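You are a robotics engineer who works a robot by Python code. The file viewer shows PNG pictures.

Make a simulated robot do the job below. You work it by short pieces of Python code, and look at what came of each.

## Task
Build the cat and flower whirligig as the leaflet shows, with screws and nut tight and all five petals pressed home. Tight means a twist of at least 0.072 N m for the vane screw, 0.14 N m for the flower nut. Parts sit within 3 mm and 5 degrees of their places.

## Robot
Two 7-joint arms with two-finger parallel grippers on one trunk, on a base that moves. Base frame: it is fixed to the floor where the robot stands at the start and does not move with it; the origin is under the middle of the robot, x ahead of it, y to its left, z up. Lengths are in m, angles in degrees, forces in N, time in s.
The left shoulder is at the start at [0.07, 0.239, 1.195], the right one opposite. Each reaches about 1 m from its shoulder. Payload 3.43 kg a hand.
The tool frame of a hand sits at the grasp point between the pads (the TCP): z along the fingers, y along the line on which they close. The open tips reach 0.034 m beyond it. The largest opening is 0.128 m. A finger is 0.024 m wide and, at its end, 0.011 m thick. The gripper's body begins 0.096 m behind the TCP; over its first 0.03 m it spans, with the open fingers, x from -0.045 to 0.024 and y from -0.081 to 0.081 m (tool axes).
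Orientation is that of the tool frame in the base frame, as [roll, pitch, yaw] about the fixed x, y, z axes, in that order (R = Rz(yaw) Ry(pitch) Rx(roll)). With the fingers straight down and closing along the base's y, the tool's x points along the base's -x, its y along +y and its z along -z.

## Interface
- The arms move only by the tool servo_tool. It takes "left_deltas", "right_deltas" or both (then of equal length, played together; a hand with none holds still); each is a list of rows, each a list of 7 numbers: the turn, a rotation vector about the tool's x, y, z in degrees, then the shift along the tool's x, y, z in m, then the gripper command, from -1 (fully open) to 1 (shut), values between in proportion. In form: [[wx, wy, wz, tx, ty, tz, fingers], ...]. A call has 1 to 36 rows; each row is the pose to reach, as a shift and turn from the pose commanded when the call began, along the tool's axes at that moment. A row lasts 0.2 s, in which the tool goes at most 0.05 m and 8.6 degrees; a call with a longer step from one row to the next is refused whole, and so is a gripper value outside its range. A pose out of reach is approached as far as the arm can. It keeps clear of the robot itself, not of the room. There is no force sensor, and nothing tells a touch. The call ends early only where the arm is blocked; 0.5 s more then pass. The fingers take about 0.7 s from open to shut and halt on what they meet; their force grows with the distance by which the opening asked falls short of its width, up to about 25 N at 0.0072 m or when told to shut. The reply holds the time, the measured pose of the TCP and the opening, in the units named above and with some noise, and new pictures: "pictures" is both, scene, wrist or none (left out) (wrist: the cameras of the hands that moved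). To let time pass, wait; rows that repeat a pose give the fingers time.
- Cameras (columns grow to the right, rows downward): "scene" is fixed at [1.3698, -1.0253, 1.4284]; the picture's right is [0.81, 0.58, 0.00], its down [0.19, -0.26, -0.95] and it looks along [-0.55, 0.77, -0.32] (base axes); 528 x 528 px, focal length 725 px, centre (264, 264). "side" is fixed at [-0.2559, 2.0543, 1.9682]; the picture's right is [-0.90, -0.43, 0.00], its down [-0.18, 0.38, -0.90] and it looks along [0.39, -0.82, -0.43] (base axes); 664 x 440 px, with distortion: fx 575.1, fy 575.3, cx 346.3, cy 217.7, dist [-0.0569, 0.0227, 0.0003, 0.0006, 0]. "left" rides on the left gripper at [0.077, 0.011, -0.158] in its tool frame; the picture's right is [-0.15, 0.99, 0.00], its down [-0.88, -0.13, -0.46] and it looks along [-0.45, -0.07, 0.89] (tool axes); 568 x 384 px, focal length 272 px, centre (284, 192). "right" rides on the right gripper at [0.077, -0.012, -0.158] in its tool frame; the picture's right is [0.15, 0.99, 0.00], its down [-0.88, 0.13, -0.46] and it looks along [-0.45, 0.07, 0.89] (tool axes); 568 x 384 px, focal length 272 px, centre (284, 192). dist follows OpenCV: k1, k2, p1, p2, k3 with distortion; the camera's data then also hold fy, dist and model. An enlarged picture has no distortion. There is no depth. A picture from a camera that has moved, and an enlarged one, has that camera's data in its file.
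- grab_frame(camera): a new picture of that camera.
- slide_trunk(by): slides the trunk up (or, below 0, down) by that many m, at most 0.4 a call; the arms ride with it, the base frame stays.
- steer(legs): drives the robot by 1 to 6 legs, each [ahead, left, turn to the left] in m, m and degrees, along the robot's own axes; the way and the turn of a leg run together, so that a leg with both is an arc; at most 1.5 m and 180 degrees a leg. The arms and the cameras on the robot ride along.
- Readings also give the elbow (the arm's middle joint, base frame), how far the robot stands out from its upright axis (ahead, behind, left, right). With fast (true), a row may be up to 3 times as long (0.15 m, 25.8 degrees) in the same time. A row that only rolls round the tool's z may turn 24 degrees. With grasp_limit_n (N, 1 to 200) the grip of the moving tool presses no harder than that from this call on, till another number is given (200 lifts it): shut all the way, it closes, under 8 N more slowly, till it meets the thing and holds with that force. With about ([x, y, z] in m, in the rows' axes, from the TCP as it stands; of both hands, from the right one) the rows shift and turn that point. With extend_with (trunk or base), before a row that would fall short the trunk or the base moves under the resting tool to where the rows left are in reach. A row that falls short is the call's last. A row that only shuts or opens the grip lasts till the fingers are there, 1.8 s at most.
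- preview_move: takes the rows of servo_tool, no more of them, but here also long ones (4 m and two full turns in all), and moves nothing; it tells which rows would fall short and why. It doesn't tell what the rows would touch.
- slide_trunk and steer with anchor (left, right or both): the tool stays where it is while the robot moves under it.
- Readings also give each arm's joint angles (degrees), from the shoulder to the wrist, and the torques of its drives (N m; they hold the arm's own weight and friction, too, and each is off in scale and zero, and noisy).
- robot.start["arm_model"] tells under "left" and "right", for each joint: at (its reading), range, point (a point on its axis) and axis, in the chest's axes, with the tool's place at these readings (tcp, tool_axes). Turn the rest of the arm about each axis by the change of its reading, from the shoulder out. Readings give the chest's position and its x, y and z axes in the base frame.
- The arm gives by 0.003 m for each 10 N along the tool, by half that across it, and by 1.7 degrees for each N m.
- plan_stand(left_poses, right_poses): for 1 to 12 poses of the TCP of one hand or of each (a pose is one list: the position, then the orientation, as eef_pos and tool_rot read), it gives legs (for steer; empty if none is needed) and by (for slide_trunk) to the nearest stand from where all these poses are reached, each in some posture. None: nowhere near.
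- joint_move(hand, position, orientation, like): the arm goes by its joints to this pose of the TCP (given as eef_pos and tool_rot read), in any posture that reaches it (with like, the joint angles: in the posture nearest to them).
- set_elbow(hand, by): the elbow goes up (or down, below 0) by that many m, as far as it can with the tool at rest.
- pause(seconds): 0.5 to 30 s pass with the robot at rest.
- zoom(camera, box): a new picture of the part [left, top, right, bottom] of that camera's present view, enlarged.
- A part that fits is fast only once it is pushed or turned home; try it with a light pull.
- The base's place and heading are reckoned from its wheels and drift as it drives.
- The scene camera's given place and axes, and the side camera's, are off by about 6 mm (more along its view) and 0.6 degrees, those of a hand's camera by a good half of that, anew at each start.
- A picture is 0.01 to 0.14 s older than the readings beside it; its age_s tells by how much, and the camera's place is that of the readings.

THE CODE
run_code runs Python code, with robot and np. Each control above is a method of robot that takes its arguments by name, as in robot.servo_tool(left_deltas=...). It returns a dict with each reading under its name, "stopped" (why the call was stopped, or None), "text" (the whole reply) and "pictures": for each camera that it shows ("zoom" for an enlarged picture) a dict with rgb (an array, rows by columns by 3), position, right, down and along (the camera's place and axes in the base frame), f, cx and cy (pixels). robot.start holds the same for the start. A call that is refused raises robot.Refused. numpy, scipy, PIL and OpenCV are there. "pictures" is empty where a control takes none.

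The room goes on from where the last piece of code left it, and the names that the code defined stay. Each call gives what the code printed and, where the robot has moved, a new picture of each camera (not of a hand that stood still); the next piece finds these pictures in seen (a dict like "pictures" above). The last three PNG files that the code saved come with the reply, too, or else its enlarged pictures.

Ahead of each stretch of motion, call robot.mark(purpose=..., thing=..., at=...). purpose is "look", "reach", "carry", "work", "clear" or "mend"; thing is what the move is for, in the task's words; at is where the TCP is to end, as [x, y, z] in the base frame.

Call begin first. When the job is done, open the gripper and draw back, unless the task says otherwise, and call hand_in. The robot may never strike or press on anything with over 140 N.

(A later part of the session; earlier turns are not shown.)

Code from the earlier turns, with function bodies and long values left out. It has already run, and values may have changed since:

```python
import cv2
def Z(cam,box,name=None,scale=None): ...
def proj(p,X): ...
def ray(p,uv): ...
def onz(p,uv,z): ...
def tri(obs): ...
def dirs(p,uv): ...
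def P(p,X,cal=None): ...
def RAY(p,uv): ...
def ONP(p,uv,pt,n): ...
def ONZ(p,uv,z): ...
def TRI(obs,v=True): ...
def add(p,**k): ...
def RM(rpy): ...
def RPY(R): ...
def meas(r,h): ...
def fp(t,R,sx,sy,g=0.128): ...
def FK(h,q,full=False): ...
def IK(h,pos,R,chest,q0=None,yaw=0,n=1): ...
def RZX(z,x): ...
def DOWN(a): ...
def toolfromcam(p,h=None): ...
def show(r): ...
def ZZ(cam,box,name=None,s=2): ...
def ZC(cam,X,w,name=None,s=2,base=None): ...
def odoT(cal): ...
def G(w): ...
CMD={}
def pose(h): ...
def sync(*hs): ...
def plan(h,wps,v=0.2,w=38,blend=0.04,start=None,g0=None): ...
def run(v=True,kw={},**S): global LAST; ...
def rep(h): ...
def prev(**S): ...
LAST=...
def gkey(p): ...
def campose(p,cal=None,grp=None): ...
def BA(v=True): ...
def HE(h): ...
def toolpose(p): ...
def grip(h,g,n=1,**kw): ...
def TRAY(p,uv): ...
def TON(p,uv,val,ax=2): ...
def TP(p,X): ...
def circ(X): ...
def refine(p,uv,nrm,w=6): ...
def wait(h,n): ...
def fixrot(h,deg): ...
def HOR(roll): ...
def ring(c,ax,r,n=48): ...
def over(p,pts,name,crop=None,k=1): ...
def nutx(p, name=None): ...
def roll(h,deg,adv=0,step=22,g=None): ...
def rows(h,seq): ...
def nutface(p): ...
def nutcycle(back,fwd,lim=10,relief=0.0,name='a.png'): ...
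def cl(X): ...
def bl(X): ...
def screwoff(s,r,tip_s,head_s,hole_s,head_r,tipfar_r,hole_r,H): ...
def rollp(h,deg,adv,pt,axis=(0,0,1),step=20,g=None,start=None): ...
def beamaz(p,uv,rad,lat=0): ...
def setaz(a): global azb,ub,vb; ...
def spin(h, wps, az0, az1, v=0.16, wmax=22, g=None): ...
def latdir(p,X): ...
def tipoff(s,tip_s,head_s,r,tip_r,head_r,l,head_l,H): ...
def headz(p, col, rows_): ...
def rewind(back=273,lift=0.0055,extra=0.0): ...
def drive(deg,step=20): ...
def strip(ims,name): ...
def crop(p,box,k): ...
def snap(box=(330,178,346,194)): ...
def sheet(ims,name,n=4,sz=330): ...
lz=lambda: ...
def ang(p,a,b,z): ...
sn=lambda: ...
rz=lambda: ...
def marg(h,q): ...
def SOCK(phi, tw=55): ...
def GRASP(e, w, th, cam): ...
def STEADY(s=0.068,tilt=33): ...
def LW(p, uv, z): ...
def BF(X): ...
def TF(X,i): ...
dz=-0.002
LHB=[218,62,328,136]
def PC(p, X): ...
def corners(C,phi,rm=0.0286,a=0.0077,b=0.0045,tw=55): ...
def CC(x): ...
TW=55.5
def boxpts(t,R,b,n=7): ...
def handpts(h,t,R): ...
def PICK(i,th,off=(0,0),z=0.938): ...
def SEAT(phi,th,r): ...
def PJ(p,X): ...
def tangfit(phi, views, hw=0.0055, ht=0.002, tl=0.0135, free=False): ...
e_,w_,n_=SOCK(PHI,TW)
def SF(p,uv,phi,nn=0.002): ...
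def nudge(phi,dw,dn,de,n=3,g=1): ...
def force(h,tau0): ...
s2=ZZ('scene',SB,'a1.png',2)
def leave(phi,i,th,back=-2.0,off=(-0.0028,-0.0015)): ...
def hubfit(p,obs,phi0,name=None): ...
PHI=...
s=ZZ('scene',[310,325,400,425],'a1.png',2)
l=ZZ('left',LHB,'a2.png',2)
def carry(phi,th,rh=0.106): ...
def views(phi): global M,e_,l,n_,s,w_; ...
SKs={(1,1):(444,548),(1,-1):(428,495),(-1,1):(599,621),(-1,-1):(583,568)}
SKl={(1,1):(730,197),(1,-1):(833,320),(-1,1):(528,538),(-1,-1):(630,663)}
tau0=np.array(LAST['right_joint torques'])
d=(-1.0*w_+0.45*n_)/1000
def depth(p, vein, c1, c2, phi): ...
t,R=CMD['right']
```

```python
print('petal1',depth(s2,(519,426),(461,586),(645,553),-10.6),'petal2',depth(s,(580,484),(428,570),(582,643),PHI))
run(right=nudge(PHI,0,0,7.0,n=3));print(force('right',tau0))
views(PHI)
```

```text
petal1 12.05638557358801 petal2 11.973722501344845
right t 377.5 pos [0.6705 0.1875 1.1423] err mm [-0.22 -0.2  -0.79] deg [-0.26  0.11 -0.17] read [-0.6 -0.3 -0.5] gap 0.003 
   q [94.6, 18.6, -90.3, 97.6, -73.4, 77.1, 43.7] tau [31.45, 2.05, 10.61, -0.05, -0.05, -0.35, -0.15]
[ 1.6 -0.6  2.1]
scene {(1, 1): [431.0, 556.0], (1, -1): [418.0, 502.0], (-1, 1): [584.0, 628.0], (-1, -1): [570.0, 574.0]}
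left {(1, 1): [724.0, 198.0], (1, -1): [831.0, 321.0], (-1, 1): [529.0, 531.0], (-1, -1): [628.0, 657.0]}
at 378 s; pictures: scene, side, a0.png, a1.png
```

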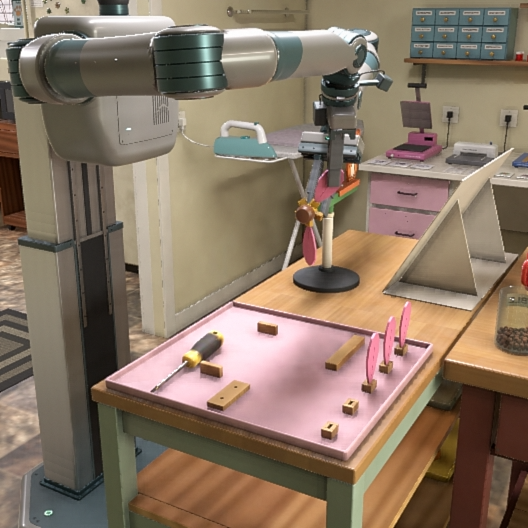

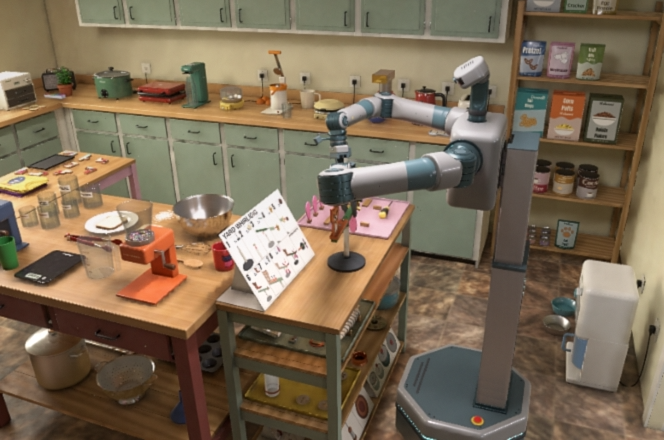

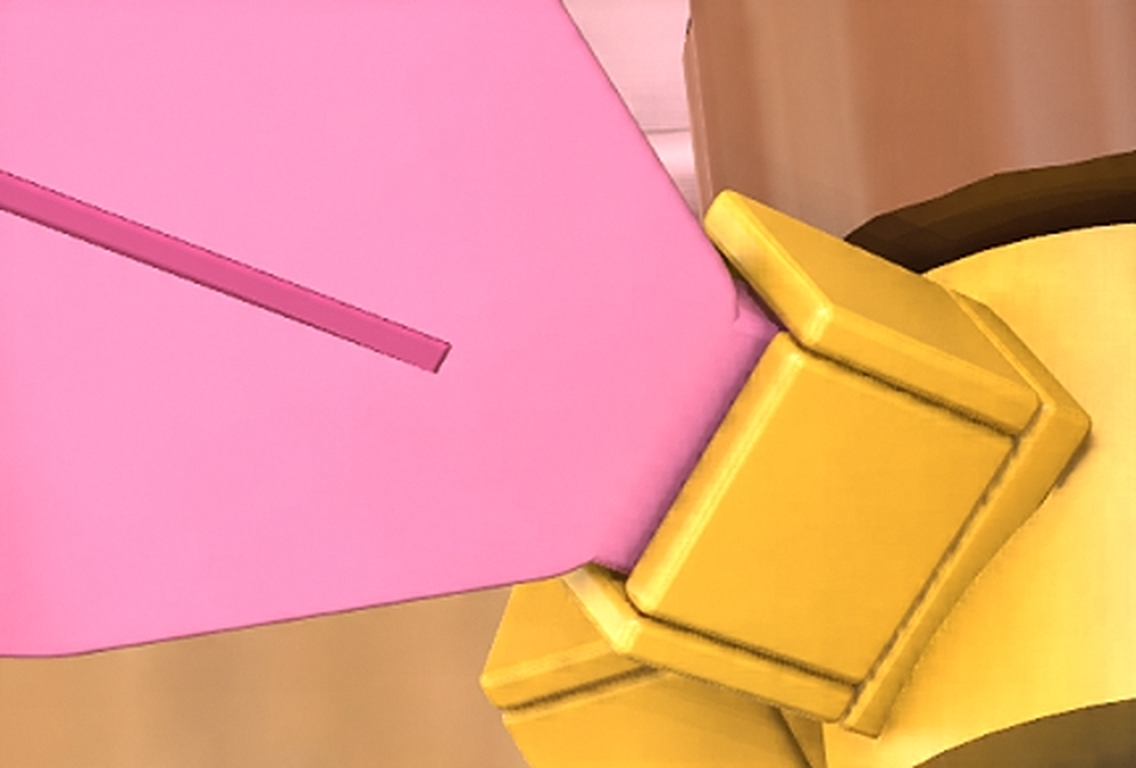

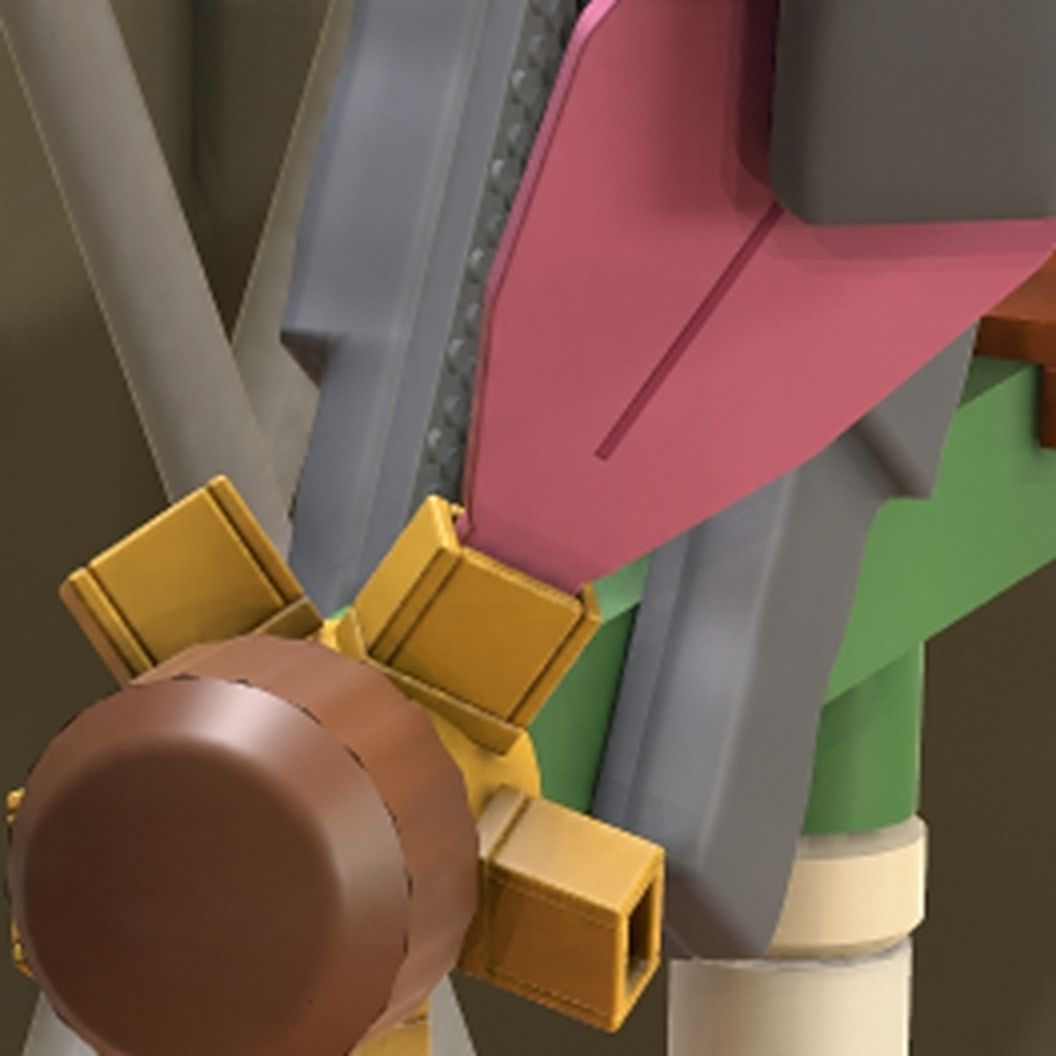

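```python
TH=30;Rq,tp=leave(PHI,2,TH,back=-1.5,off=(-0.0016,-0.0013))
robot.mark(purpose='reach',thing='petal 3',at=[float(x) for x in tp])
run(right=Rq)
r=ZZ('right',[220,60,350,200],'a1.png',2)
```

```text
right t 382.4 pos [ 0.9192 -0.1379  1.005 ] err mm [2.32 0.09 2.02] deg [-0.08 -0.11  0.11] read [-1.4 -0.2  0.4] gap 0.0258 
   q [75.0, 36.4, -76.4, 50.3, -72.5, 79.9, -81.5] tau [32.79, 4.42, 6.68, 2.91, 0.66, -0.16, -0.2]
at 383 s; pictures: scene, right, side, a1.png
```

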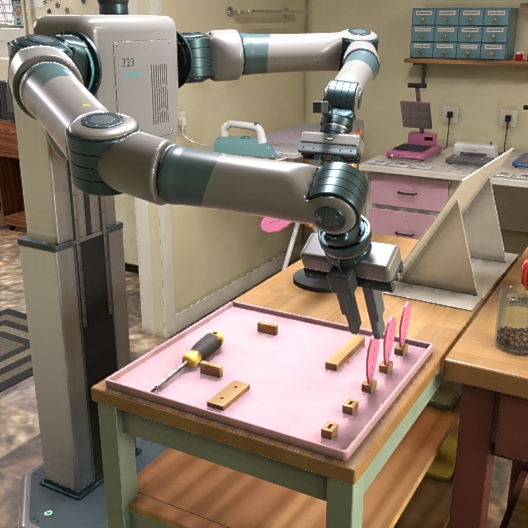

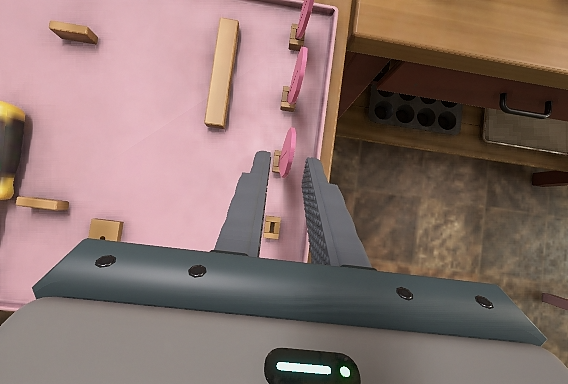

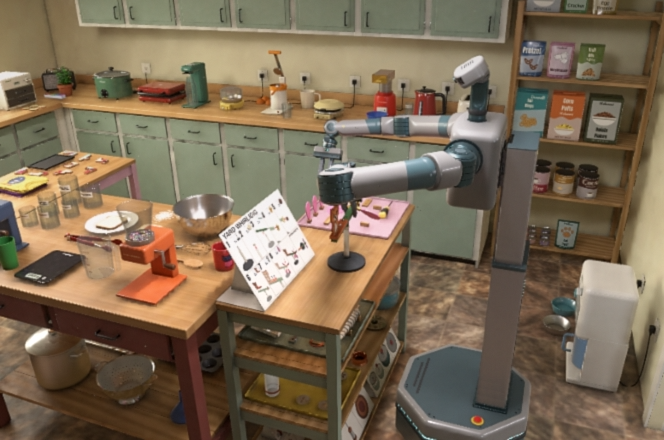

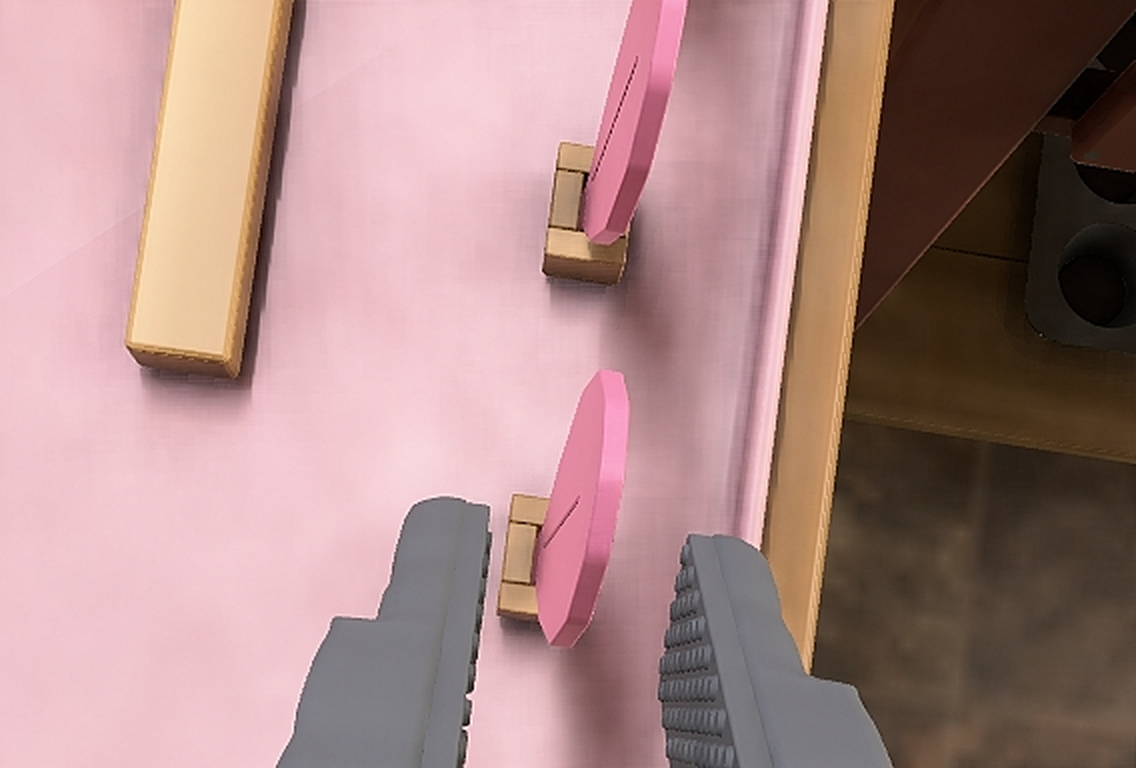

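```python
for uv,z in[((613,371),0.930),((561,646),0.930),((512,495),0.882),((497,612),0.882)]: print(uv,TF(LW(r,uv,z+dz),2))
tp,Rp=PICK(2,TH,(-0.0017,-0.0013))
run(right=plan('right',[(tp-Rp[:,2]*0.02,Rp,G(0.022),0.1),(tp,Rp,G(0.018),0.07)])+[(tp,Rp,1)]*3)
ims=[robot.zoom(camera='left',box=LHB)['pictures']['zoom']['rgb'] for i in range(4)];sheet(ims,'a0.png',n=2,sz=568)
l=ZZ('left',LHB,'a2.png',2)
```

```text
(613, 371) [  2.7  24.8 928. ]
(561, 646) [ -0.3 -23.6 928. ]
(512, 495) [-11.   10.8 880. ]
(497, 612) [-11.  -13.3 880. ]
right t 385.0 pos [ 0.9137 -0.1101  0.956 ] err mm [-0.03  0.5   0.71] deg [0.02 0.26 0.28] read [ 0.1 -1.   0.4] gap 0.0027 
   q [71.5, 33.2, -76.7, 48.3, -73.3, 76.2, -82.2] tau [32.27, 5.38, 7.06, 3.16, 0.67, -0.45, -0.23]
at 385 s; pictures: scene, right, side, a0.png, a2.png
```

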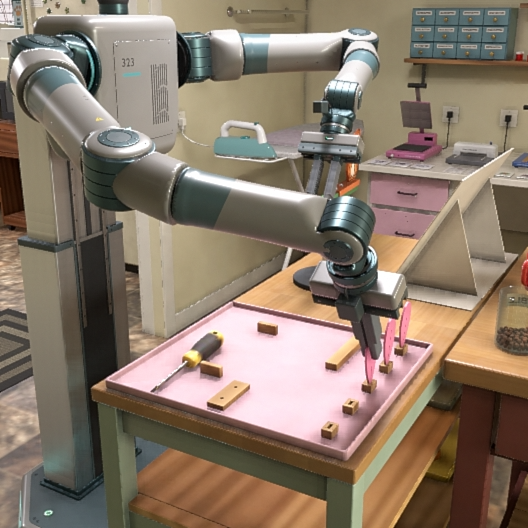

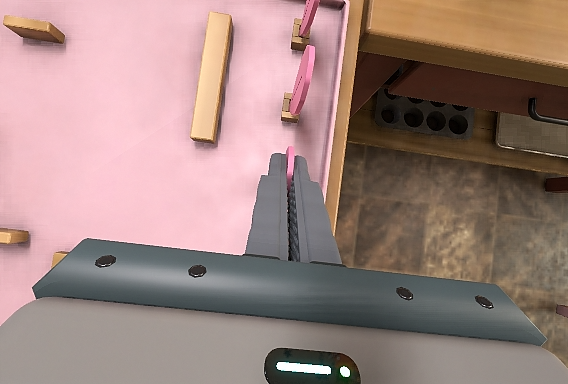

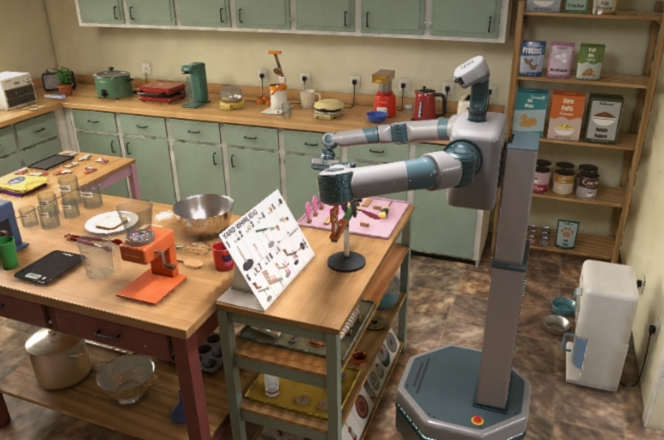

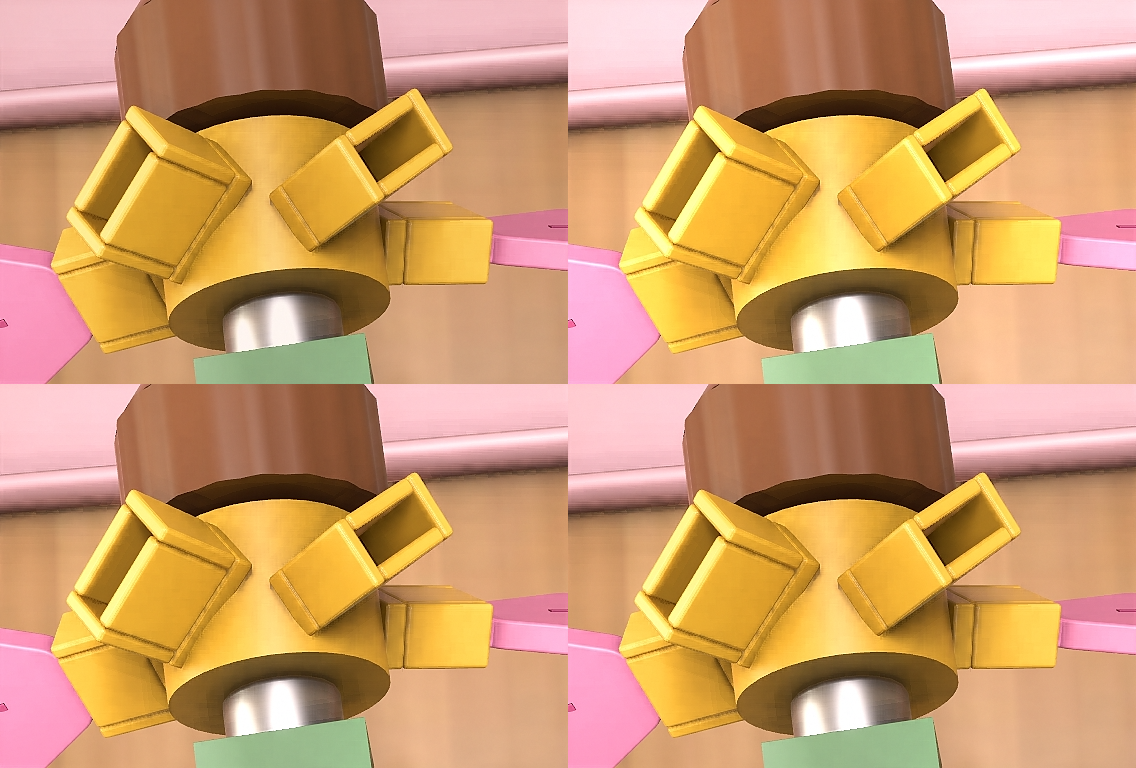

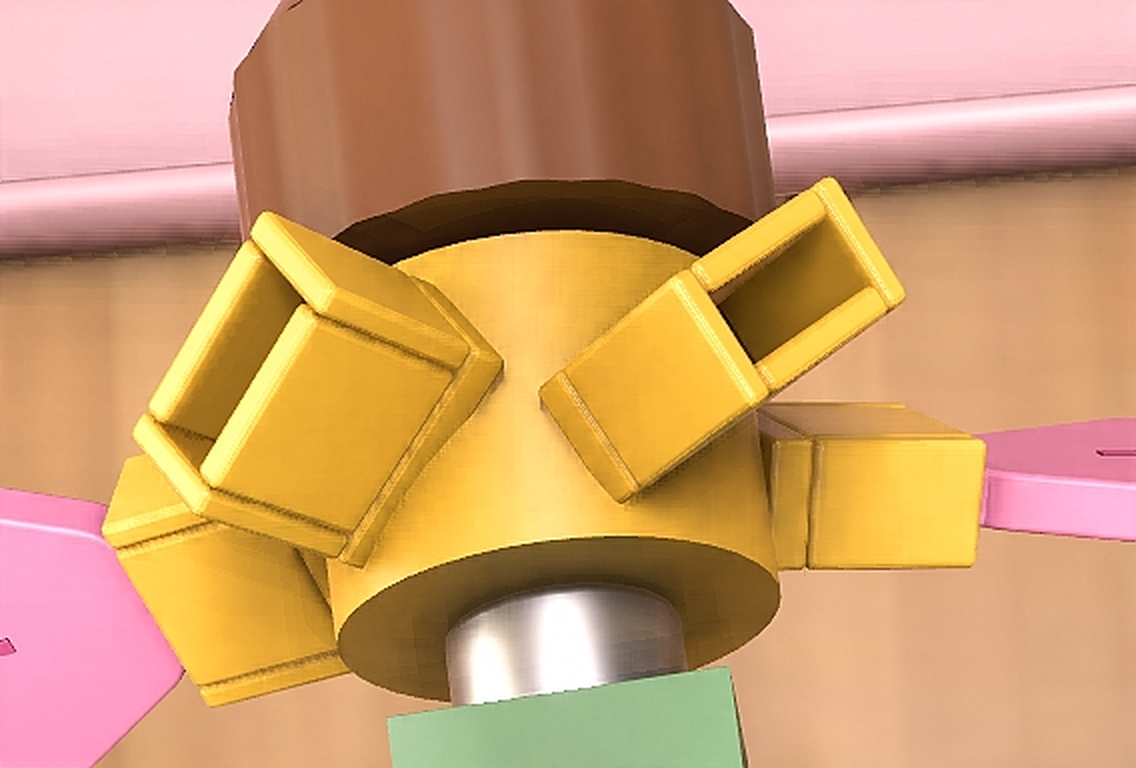

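```python
HC,PHI=hubfit(l,[(263,208),(130,430),(198,512),(829,174),(908,298),(762,401),(680,274),(985,439),(975,569),(213,709),(101,528)],34)
e_,w_,n_=SOCK(PHI,TW);OFFW=np.array([0.0005,0.0022,0.0])+(-1.4*w_+0.8*n_)/1000
Rq=carry(PHI,TH,0.105)
robot.mark(purpose='carry',thing='petal 3',at=[float(x) for x in SEAT(PHI,TH,0.088)[0]])
run(right=Rq)
views(PHI)
```

```text
[ 0.1181  0.0002  1.0498 33.1913] [0, 2, 3, 16, 17, 19, 18, 14, 15, 7, 5] [[-3.0, 1.0], [2.0, -3.0], [-1.0, -3.0], [4.0, -0.0], [2.0, -0.0], [-2.0, 1.0], [-2.0, -1.0], [4.0, 3.0], [1.0, 1.0], [-6.0, -1.0], [1.0, 6.0]]
right t 390.0 pos [0.677  0.189  1.1565] err mm [-0.13  0.16  0.72] deg [ 0.1  -0.05  0.1 ] read [-1.5 -0.9 -1. ] gap 0.0027 
   q [95.7, 18.4, -89.5, 96.5, -72.7, 77.8, 42.8] tau [29.93, 2.16, 9.82, 0.79, 0.25, -0.27, -0.19]
scene {(1, 1): [428.0, 579.0], (1, -1): [415.0, 526.0], (-1, 1): [582.0, 650.0], (-1, -1): [567.0, 597.0]}
left {(1, 1): [729.0, 195.0], (1, -1): [838.0, 319.0], (-1, 1): [532.0, 528.0], (-1, -1): [632.0, 654.0]}
at 392 s; pictures: scene, right, side, a0.png, a1.png
```

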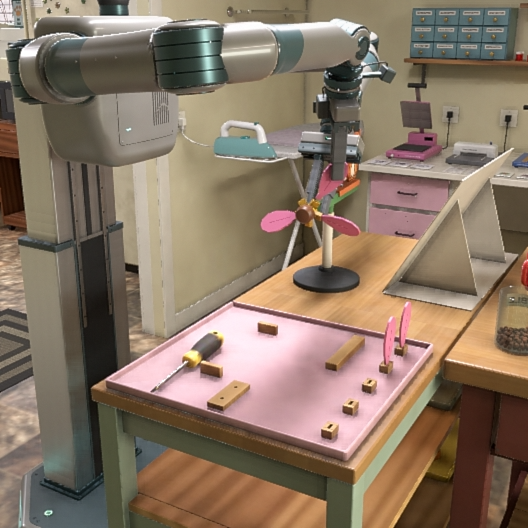

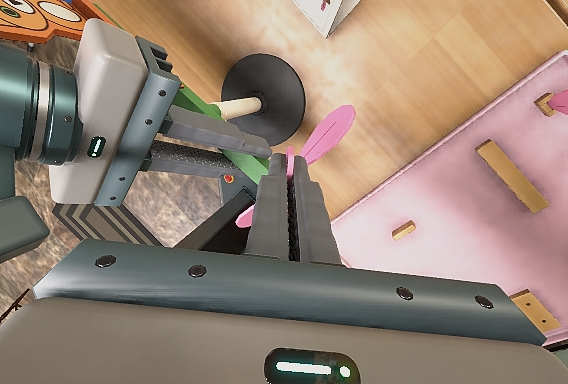

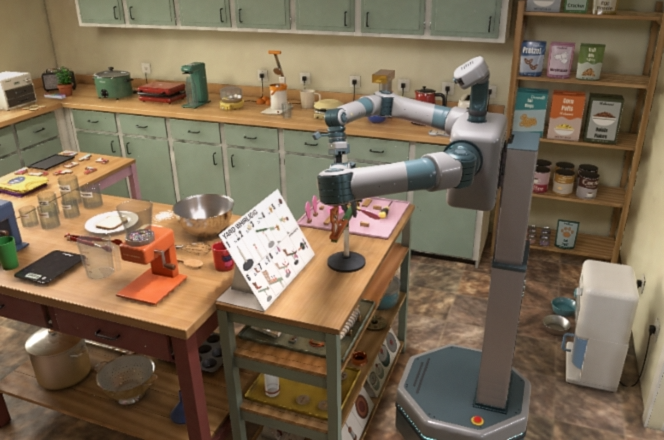

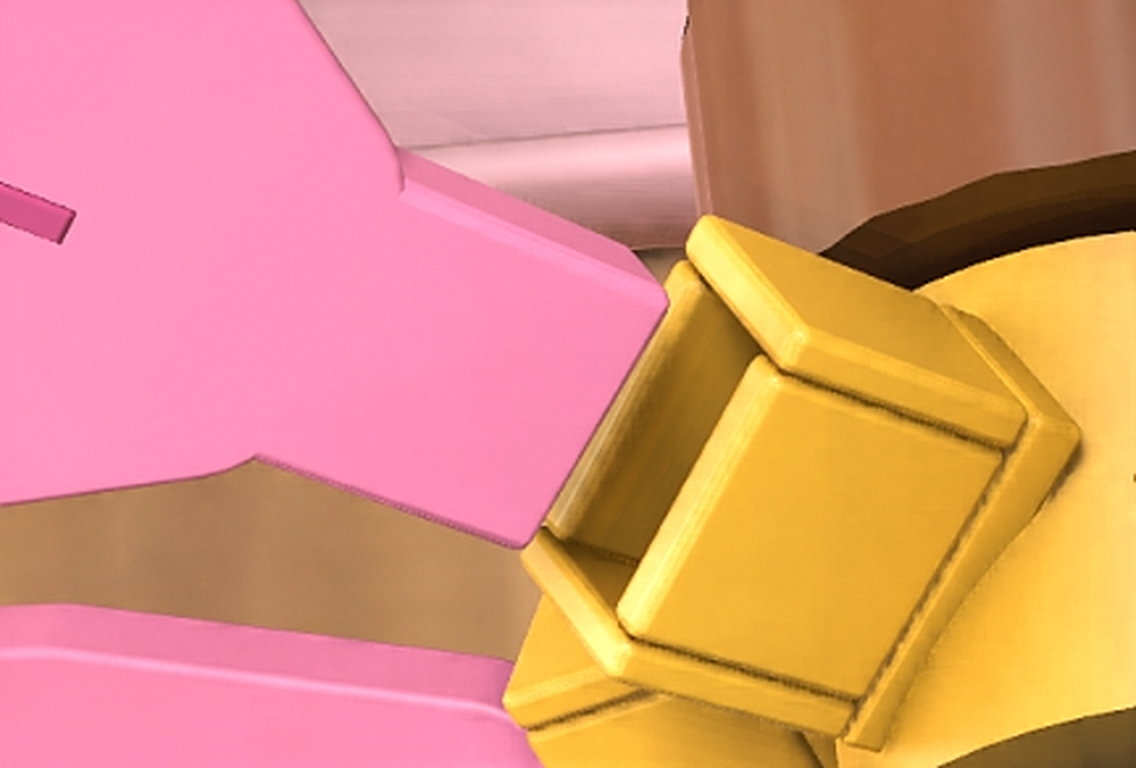

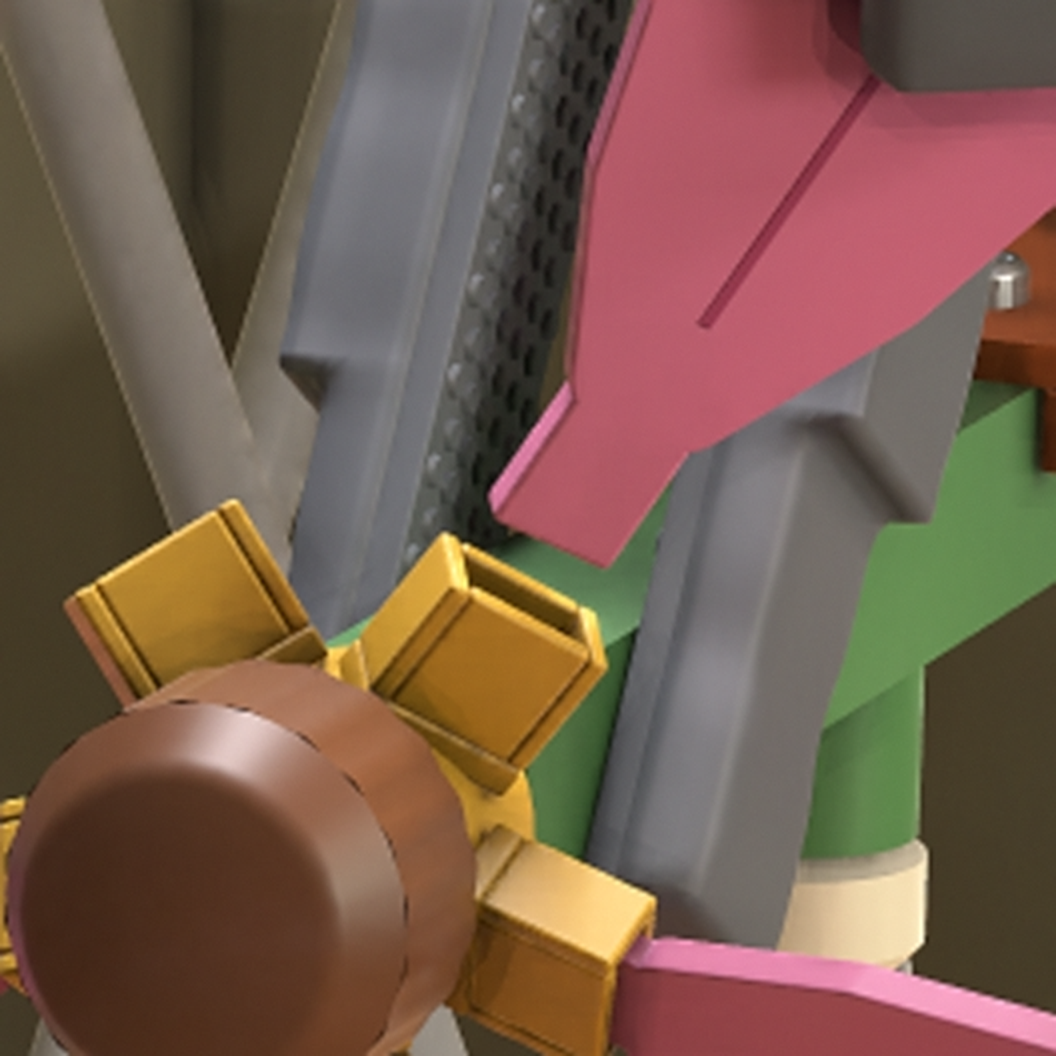

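```python
def phinow(p):
    # hub angle from the yellow silhouette: best match of the model's socket boxes
    im=p['rgb'].astype(int);m=((im[...,0]-im[...,2]>0.62*im[...,0])&(im[...,1]>0.6*im[...,0])&(im[...,0]>70)).astype(np.uint8)
    def sil(phi):
        a=np.zeros(m.shape,np.uint8)
        for k in range(5):
            e,w,n=SOCK(phi+72*k,TW);X=[HC+r_*e+i*0.0076*w+j*0.0042*n for r_ in(0.013,0.0284) for i in(1,-1) for j in(1,-1)]
            cv2.fillConvexPoly(a,cv2.convexHull(np.round(PC(p,X)/p['s']*16).astype(np.int32)),1,shift=4)
        return a
    ph=np.arange(PHI-8,PHI+8,0.25);sc=np.array([(sil(f)&m).sum()/sil(f).sum() for f in ph]);return ph[sc.argmax()],round(sc.max(),3)
out=[]
for i in range(6):
    p=ZZ('left',LHB);out.append(phinow(p))
print(out)
views(PHI)
```

```text
[(np.float64(33.19128559797625), np.float64(0.817)), (np.float64(33.19128559797625), np.float64(0.808)), (np.float64(33.19128559797625), np.float64(0.794)), (np.float64(33.19128559797625), np.float64(0.806)), (np.float64(33.19128559797625), np.float64(0.796)), (np.float64(33.19128559797625), np.float64(0.779))]
scene {(1, 1): [428.0, 579.0], (1, -1): [415.0, 526.0], (-1, 1): [582.0, 650.0], (-1, -1): [567.0, 597.0]}
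left {(1, 1): [729.0, 195.0], (1, -1): [838.0, 319.0], (-1, 1): [532.0, 528.0], (-1, -1): [632.0, 654.0]}
at 392 s; pictures: a0.png, a1.png
```

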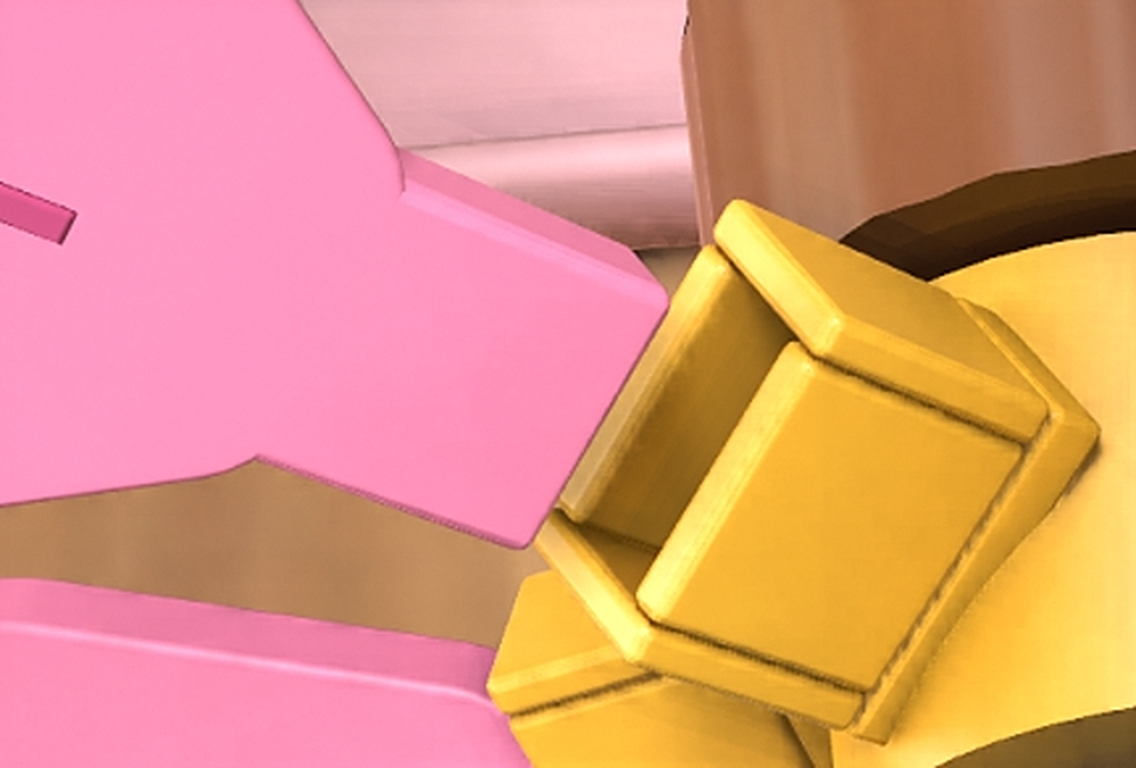

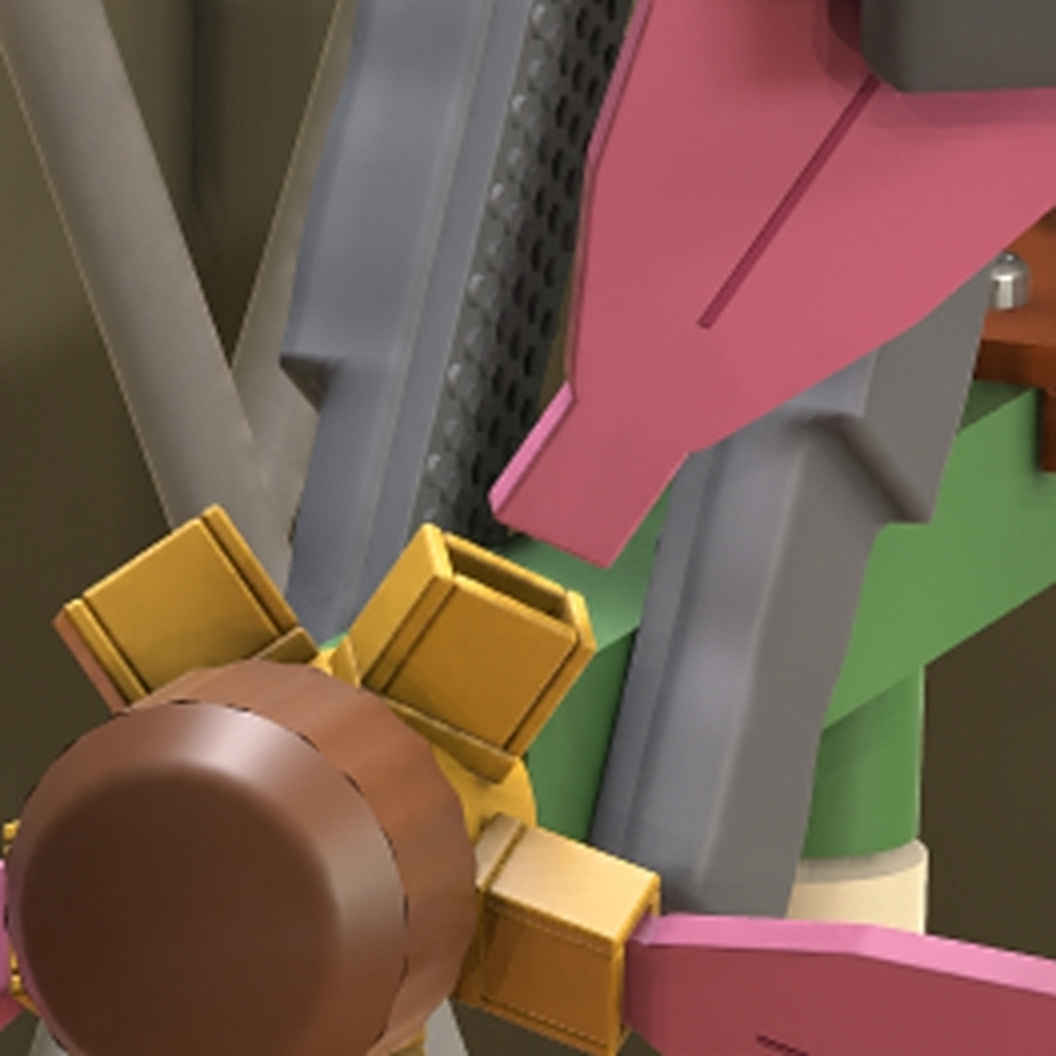

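```python
SKs={(1,1):(443,574),(1,-1):(427,521),(-1,1):(598,646),(-1,-1):(582,593)};SKl={(1,1):(733,195),(1,-1):(837,318),(-1,1):(531,536),(-1,-1):(633,661)}
x=tangfit(PHI,[(s,SKs,{(1,1,0):(496,516),(-1,1,0):(608,569),(1,-1,0):(489,492),(1,1,1):(576,399),(-1,1,1):(689,453)}),
 (l,SKl,{(1,-1,0):(672,300),(-1,-1,0):(525,551),(1,1,0):(624,241),(1,-1,1):(404,193),(-1,-1,1):(257,457)})],tl=0.013)
run(right=nudge(PHI,-0.25-x[0],0.17-x[1],1.7-x[2],n=3))
for i in range(6):
    f=phinow(ZZ('left',LHB));print(f)
    if i and f[0]==fo: break
    fo=f[0]
views(PHI)
```

```text
scene socket off [14.5 -4.5] res [[0.0, -1.0], [-2.0, -0.0], [2.0, 0.0], [0.0, 1.0]]
left socket off [0.7 3.2] res [[3.0, -4.0], [-1.0, -4.0], [-2.0, 5.0], [0.0, 3.0]]
w,n,e mm, lean deg [-0.14 -0.53  5.43 -0.14] res [-0.0, 2.0, -1.0, 1.0, 0.0, 1.0, 4.0, -0.0, 2.0, -2.0, 5.0, 2.0, 5.0, 2.0, 2.0, 1.0, -4.0, -6.0, -5.0, -1.0]
right t 392.8 pos [0.6768 0.188  1.1539] err mm [ 1.16 -0.03  1.48] deg [ 0.02 -0.09  0.09] read [-0.6  0.2 -1.2] gap 0.0027 
   q [95.5, 18.5, -89.7, 96.6, -72.9, 77.6, 42.8] tau [29.96, 1.36, 9.49, 0.4, 0.24, -0.38, -0.22]
(np.float64(33.69128559797625), np.float64(0.786))
(np.float64(33.69128559797625), np.float64(0.801))
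scene {(1, 1): [428.0, 579.0], (1, -1): [415.0, 526.0], (-1, 1): [582.0, 650.0], (-1, -1): [567.0, 597.0]}
left {(1, 1): [729.0, 195.0], (1, -1): [838.0, 319.0], (-1, 1): [532.0, 528.0], (-1, -1): [632.0, 654.0]}
at 393 s; pictures: scene, side, a0.png, a1.png
```

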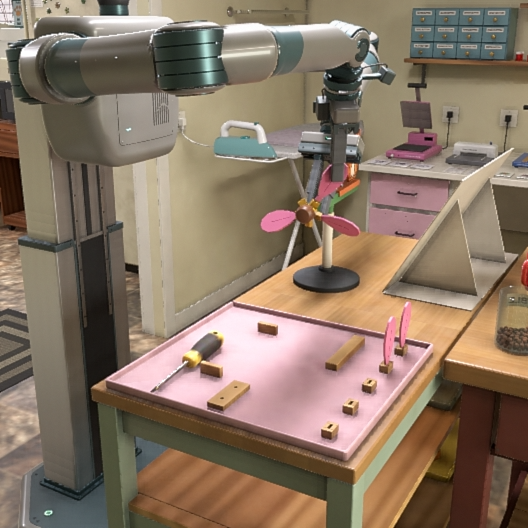

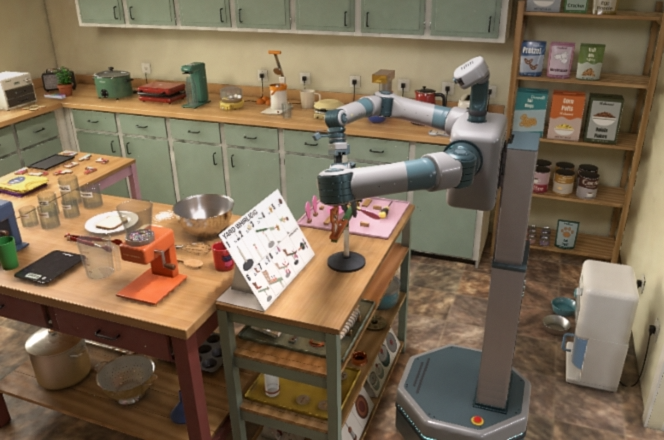

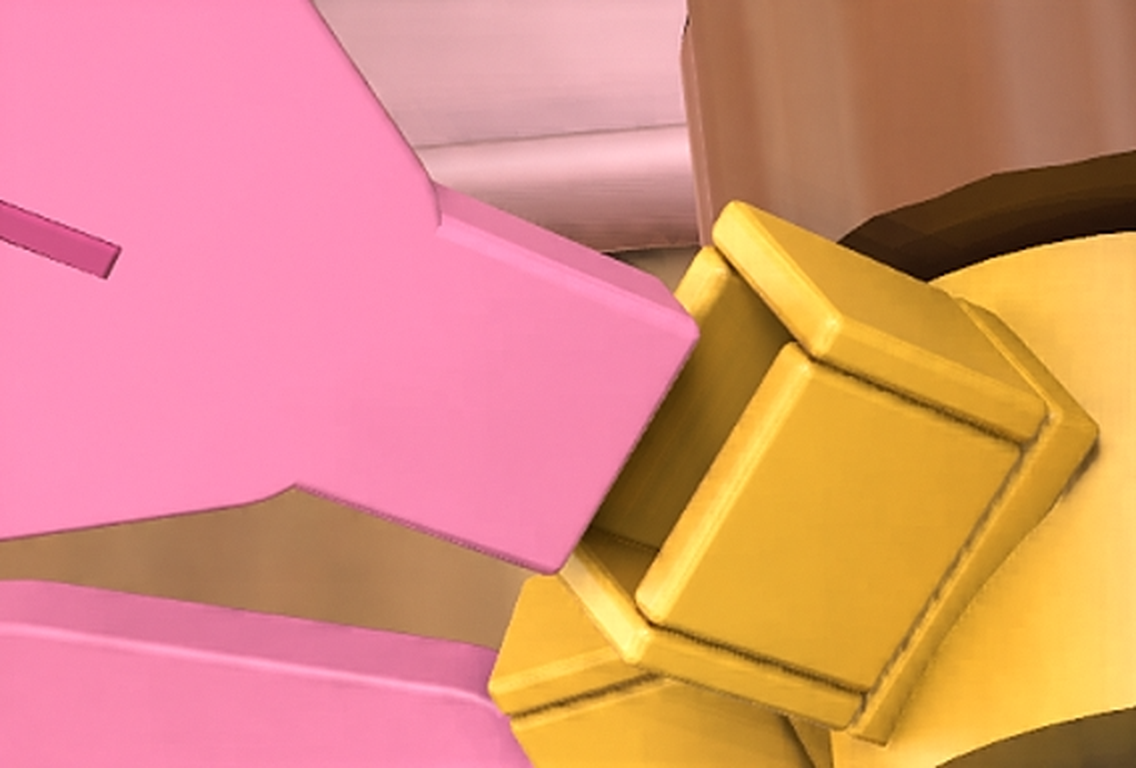

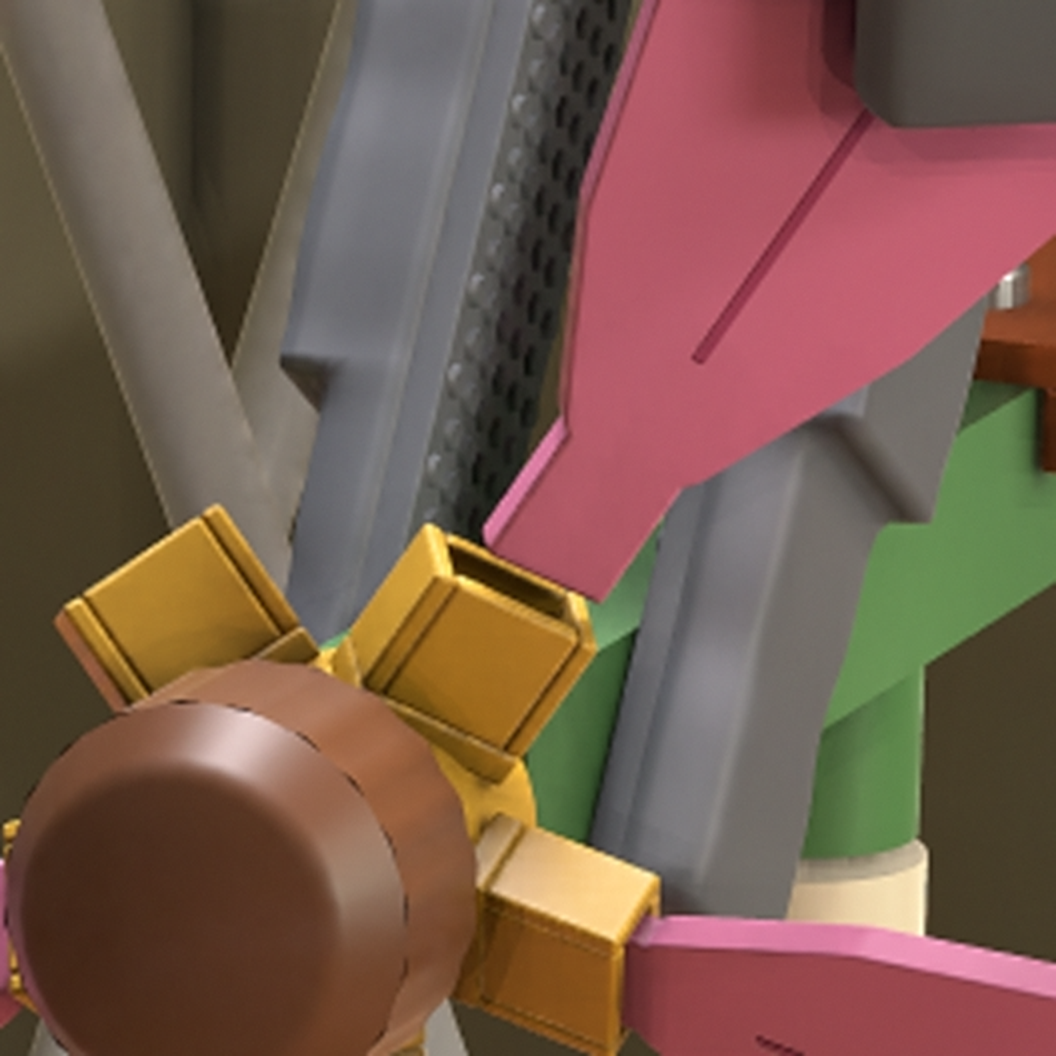

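```python
x=tangfit(PHI,[(s,SKs,{(1,1,0):(489,551),(-1,1,0):(601,604),(1,-1,0):(482,527),(1,1,1):(570,435),(-1,1,1):(682,489)}),
 (l,SKl,{(1,-1,0):(703,330),(-1,-1,0):(557,577),(1,1,0):(655,271),(1,-1,1):(441,225),(-1,-1,1):(296,486)})],tl=0.013)
```

```text
scene socket off [14.5 -4.5] res [[0.0, -1.0], [-2.0, -0.0], [2.0, 0.0], [0.0, 1.0]]
left socket off [0.7 3.2] res [[3.0, -4.0], [-1.0, -4.0], [-2.0, 5.0], [0.0, 3.0]]
w,n,e mm, lean deg [-1.04  0.4   2.68 -0.21] res [-0.0, 2.0, -2.0, 1.0, 0.0, 1.0, 3.0, -1.0, 2.0, -2.0, 4.0, 2.0, 5.0, 0.0, 2.0, 2.0, -3.0, -4.0, -5.0, -1.0]
at 393 s; pictures: none, as the robot has not moved
```

```python
tau0=np.array(LAST['right_joint torques'])
robot.mark(purpose='work',thing='petal 3',at=[float(x) for x in CMD['right'][0]-0.015*e_])
t,R=CMD['right'];d=(0.6*w_-0.15*n_)/1000
run(right=[(t+d-0.0006*e_,R,1),(t+d-0.0014*e_,R,1),(t+d-0.0042*e_,R,1)]);print(force('right',tau0))
views(PHI)
```

```text
right t 393.8 pos [0.6743 0.1863 1.1506] err mm [ 1.41 -0.94  1.4 ] deg [ 0.06 -0.06  0.12] read [-1.4  0.5 -1.2] gap 0.0027 
   q [95.2, 18.7, -89.8, 97.2, -73.2, 77.3, 43.1] tau [29.69, 1.37, 9.35, 0.92, 0.23, -0.39, -0.14]
[-0.2  0.2 -0.5]
scene {(1, 1): [428.0, 579.0], (1, -1): [415.0, 526.0], (-1, 1): [582.0, 650.0], (-1, -1): [567.0, 597.0]}
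left {(1, 1): [729.0, 195.0], (1, -1): [838.0, 319.0], (-1, 1): [532.0, 528.0], (-1, -1): [632.0, 654.0]}
at 394 s; pictures: scene, right, side, a0.png, a1.png
```

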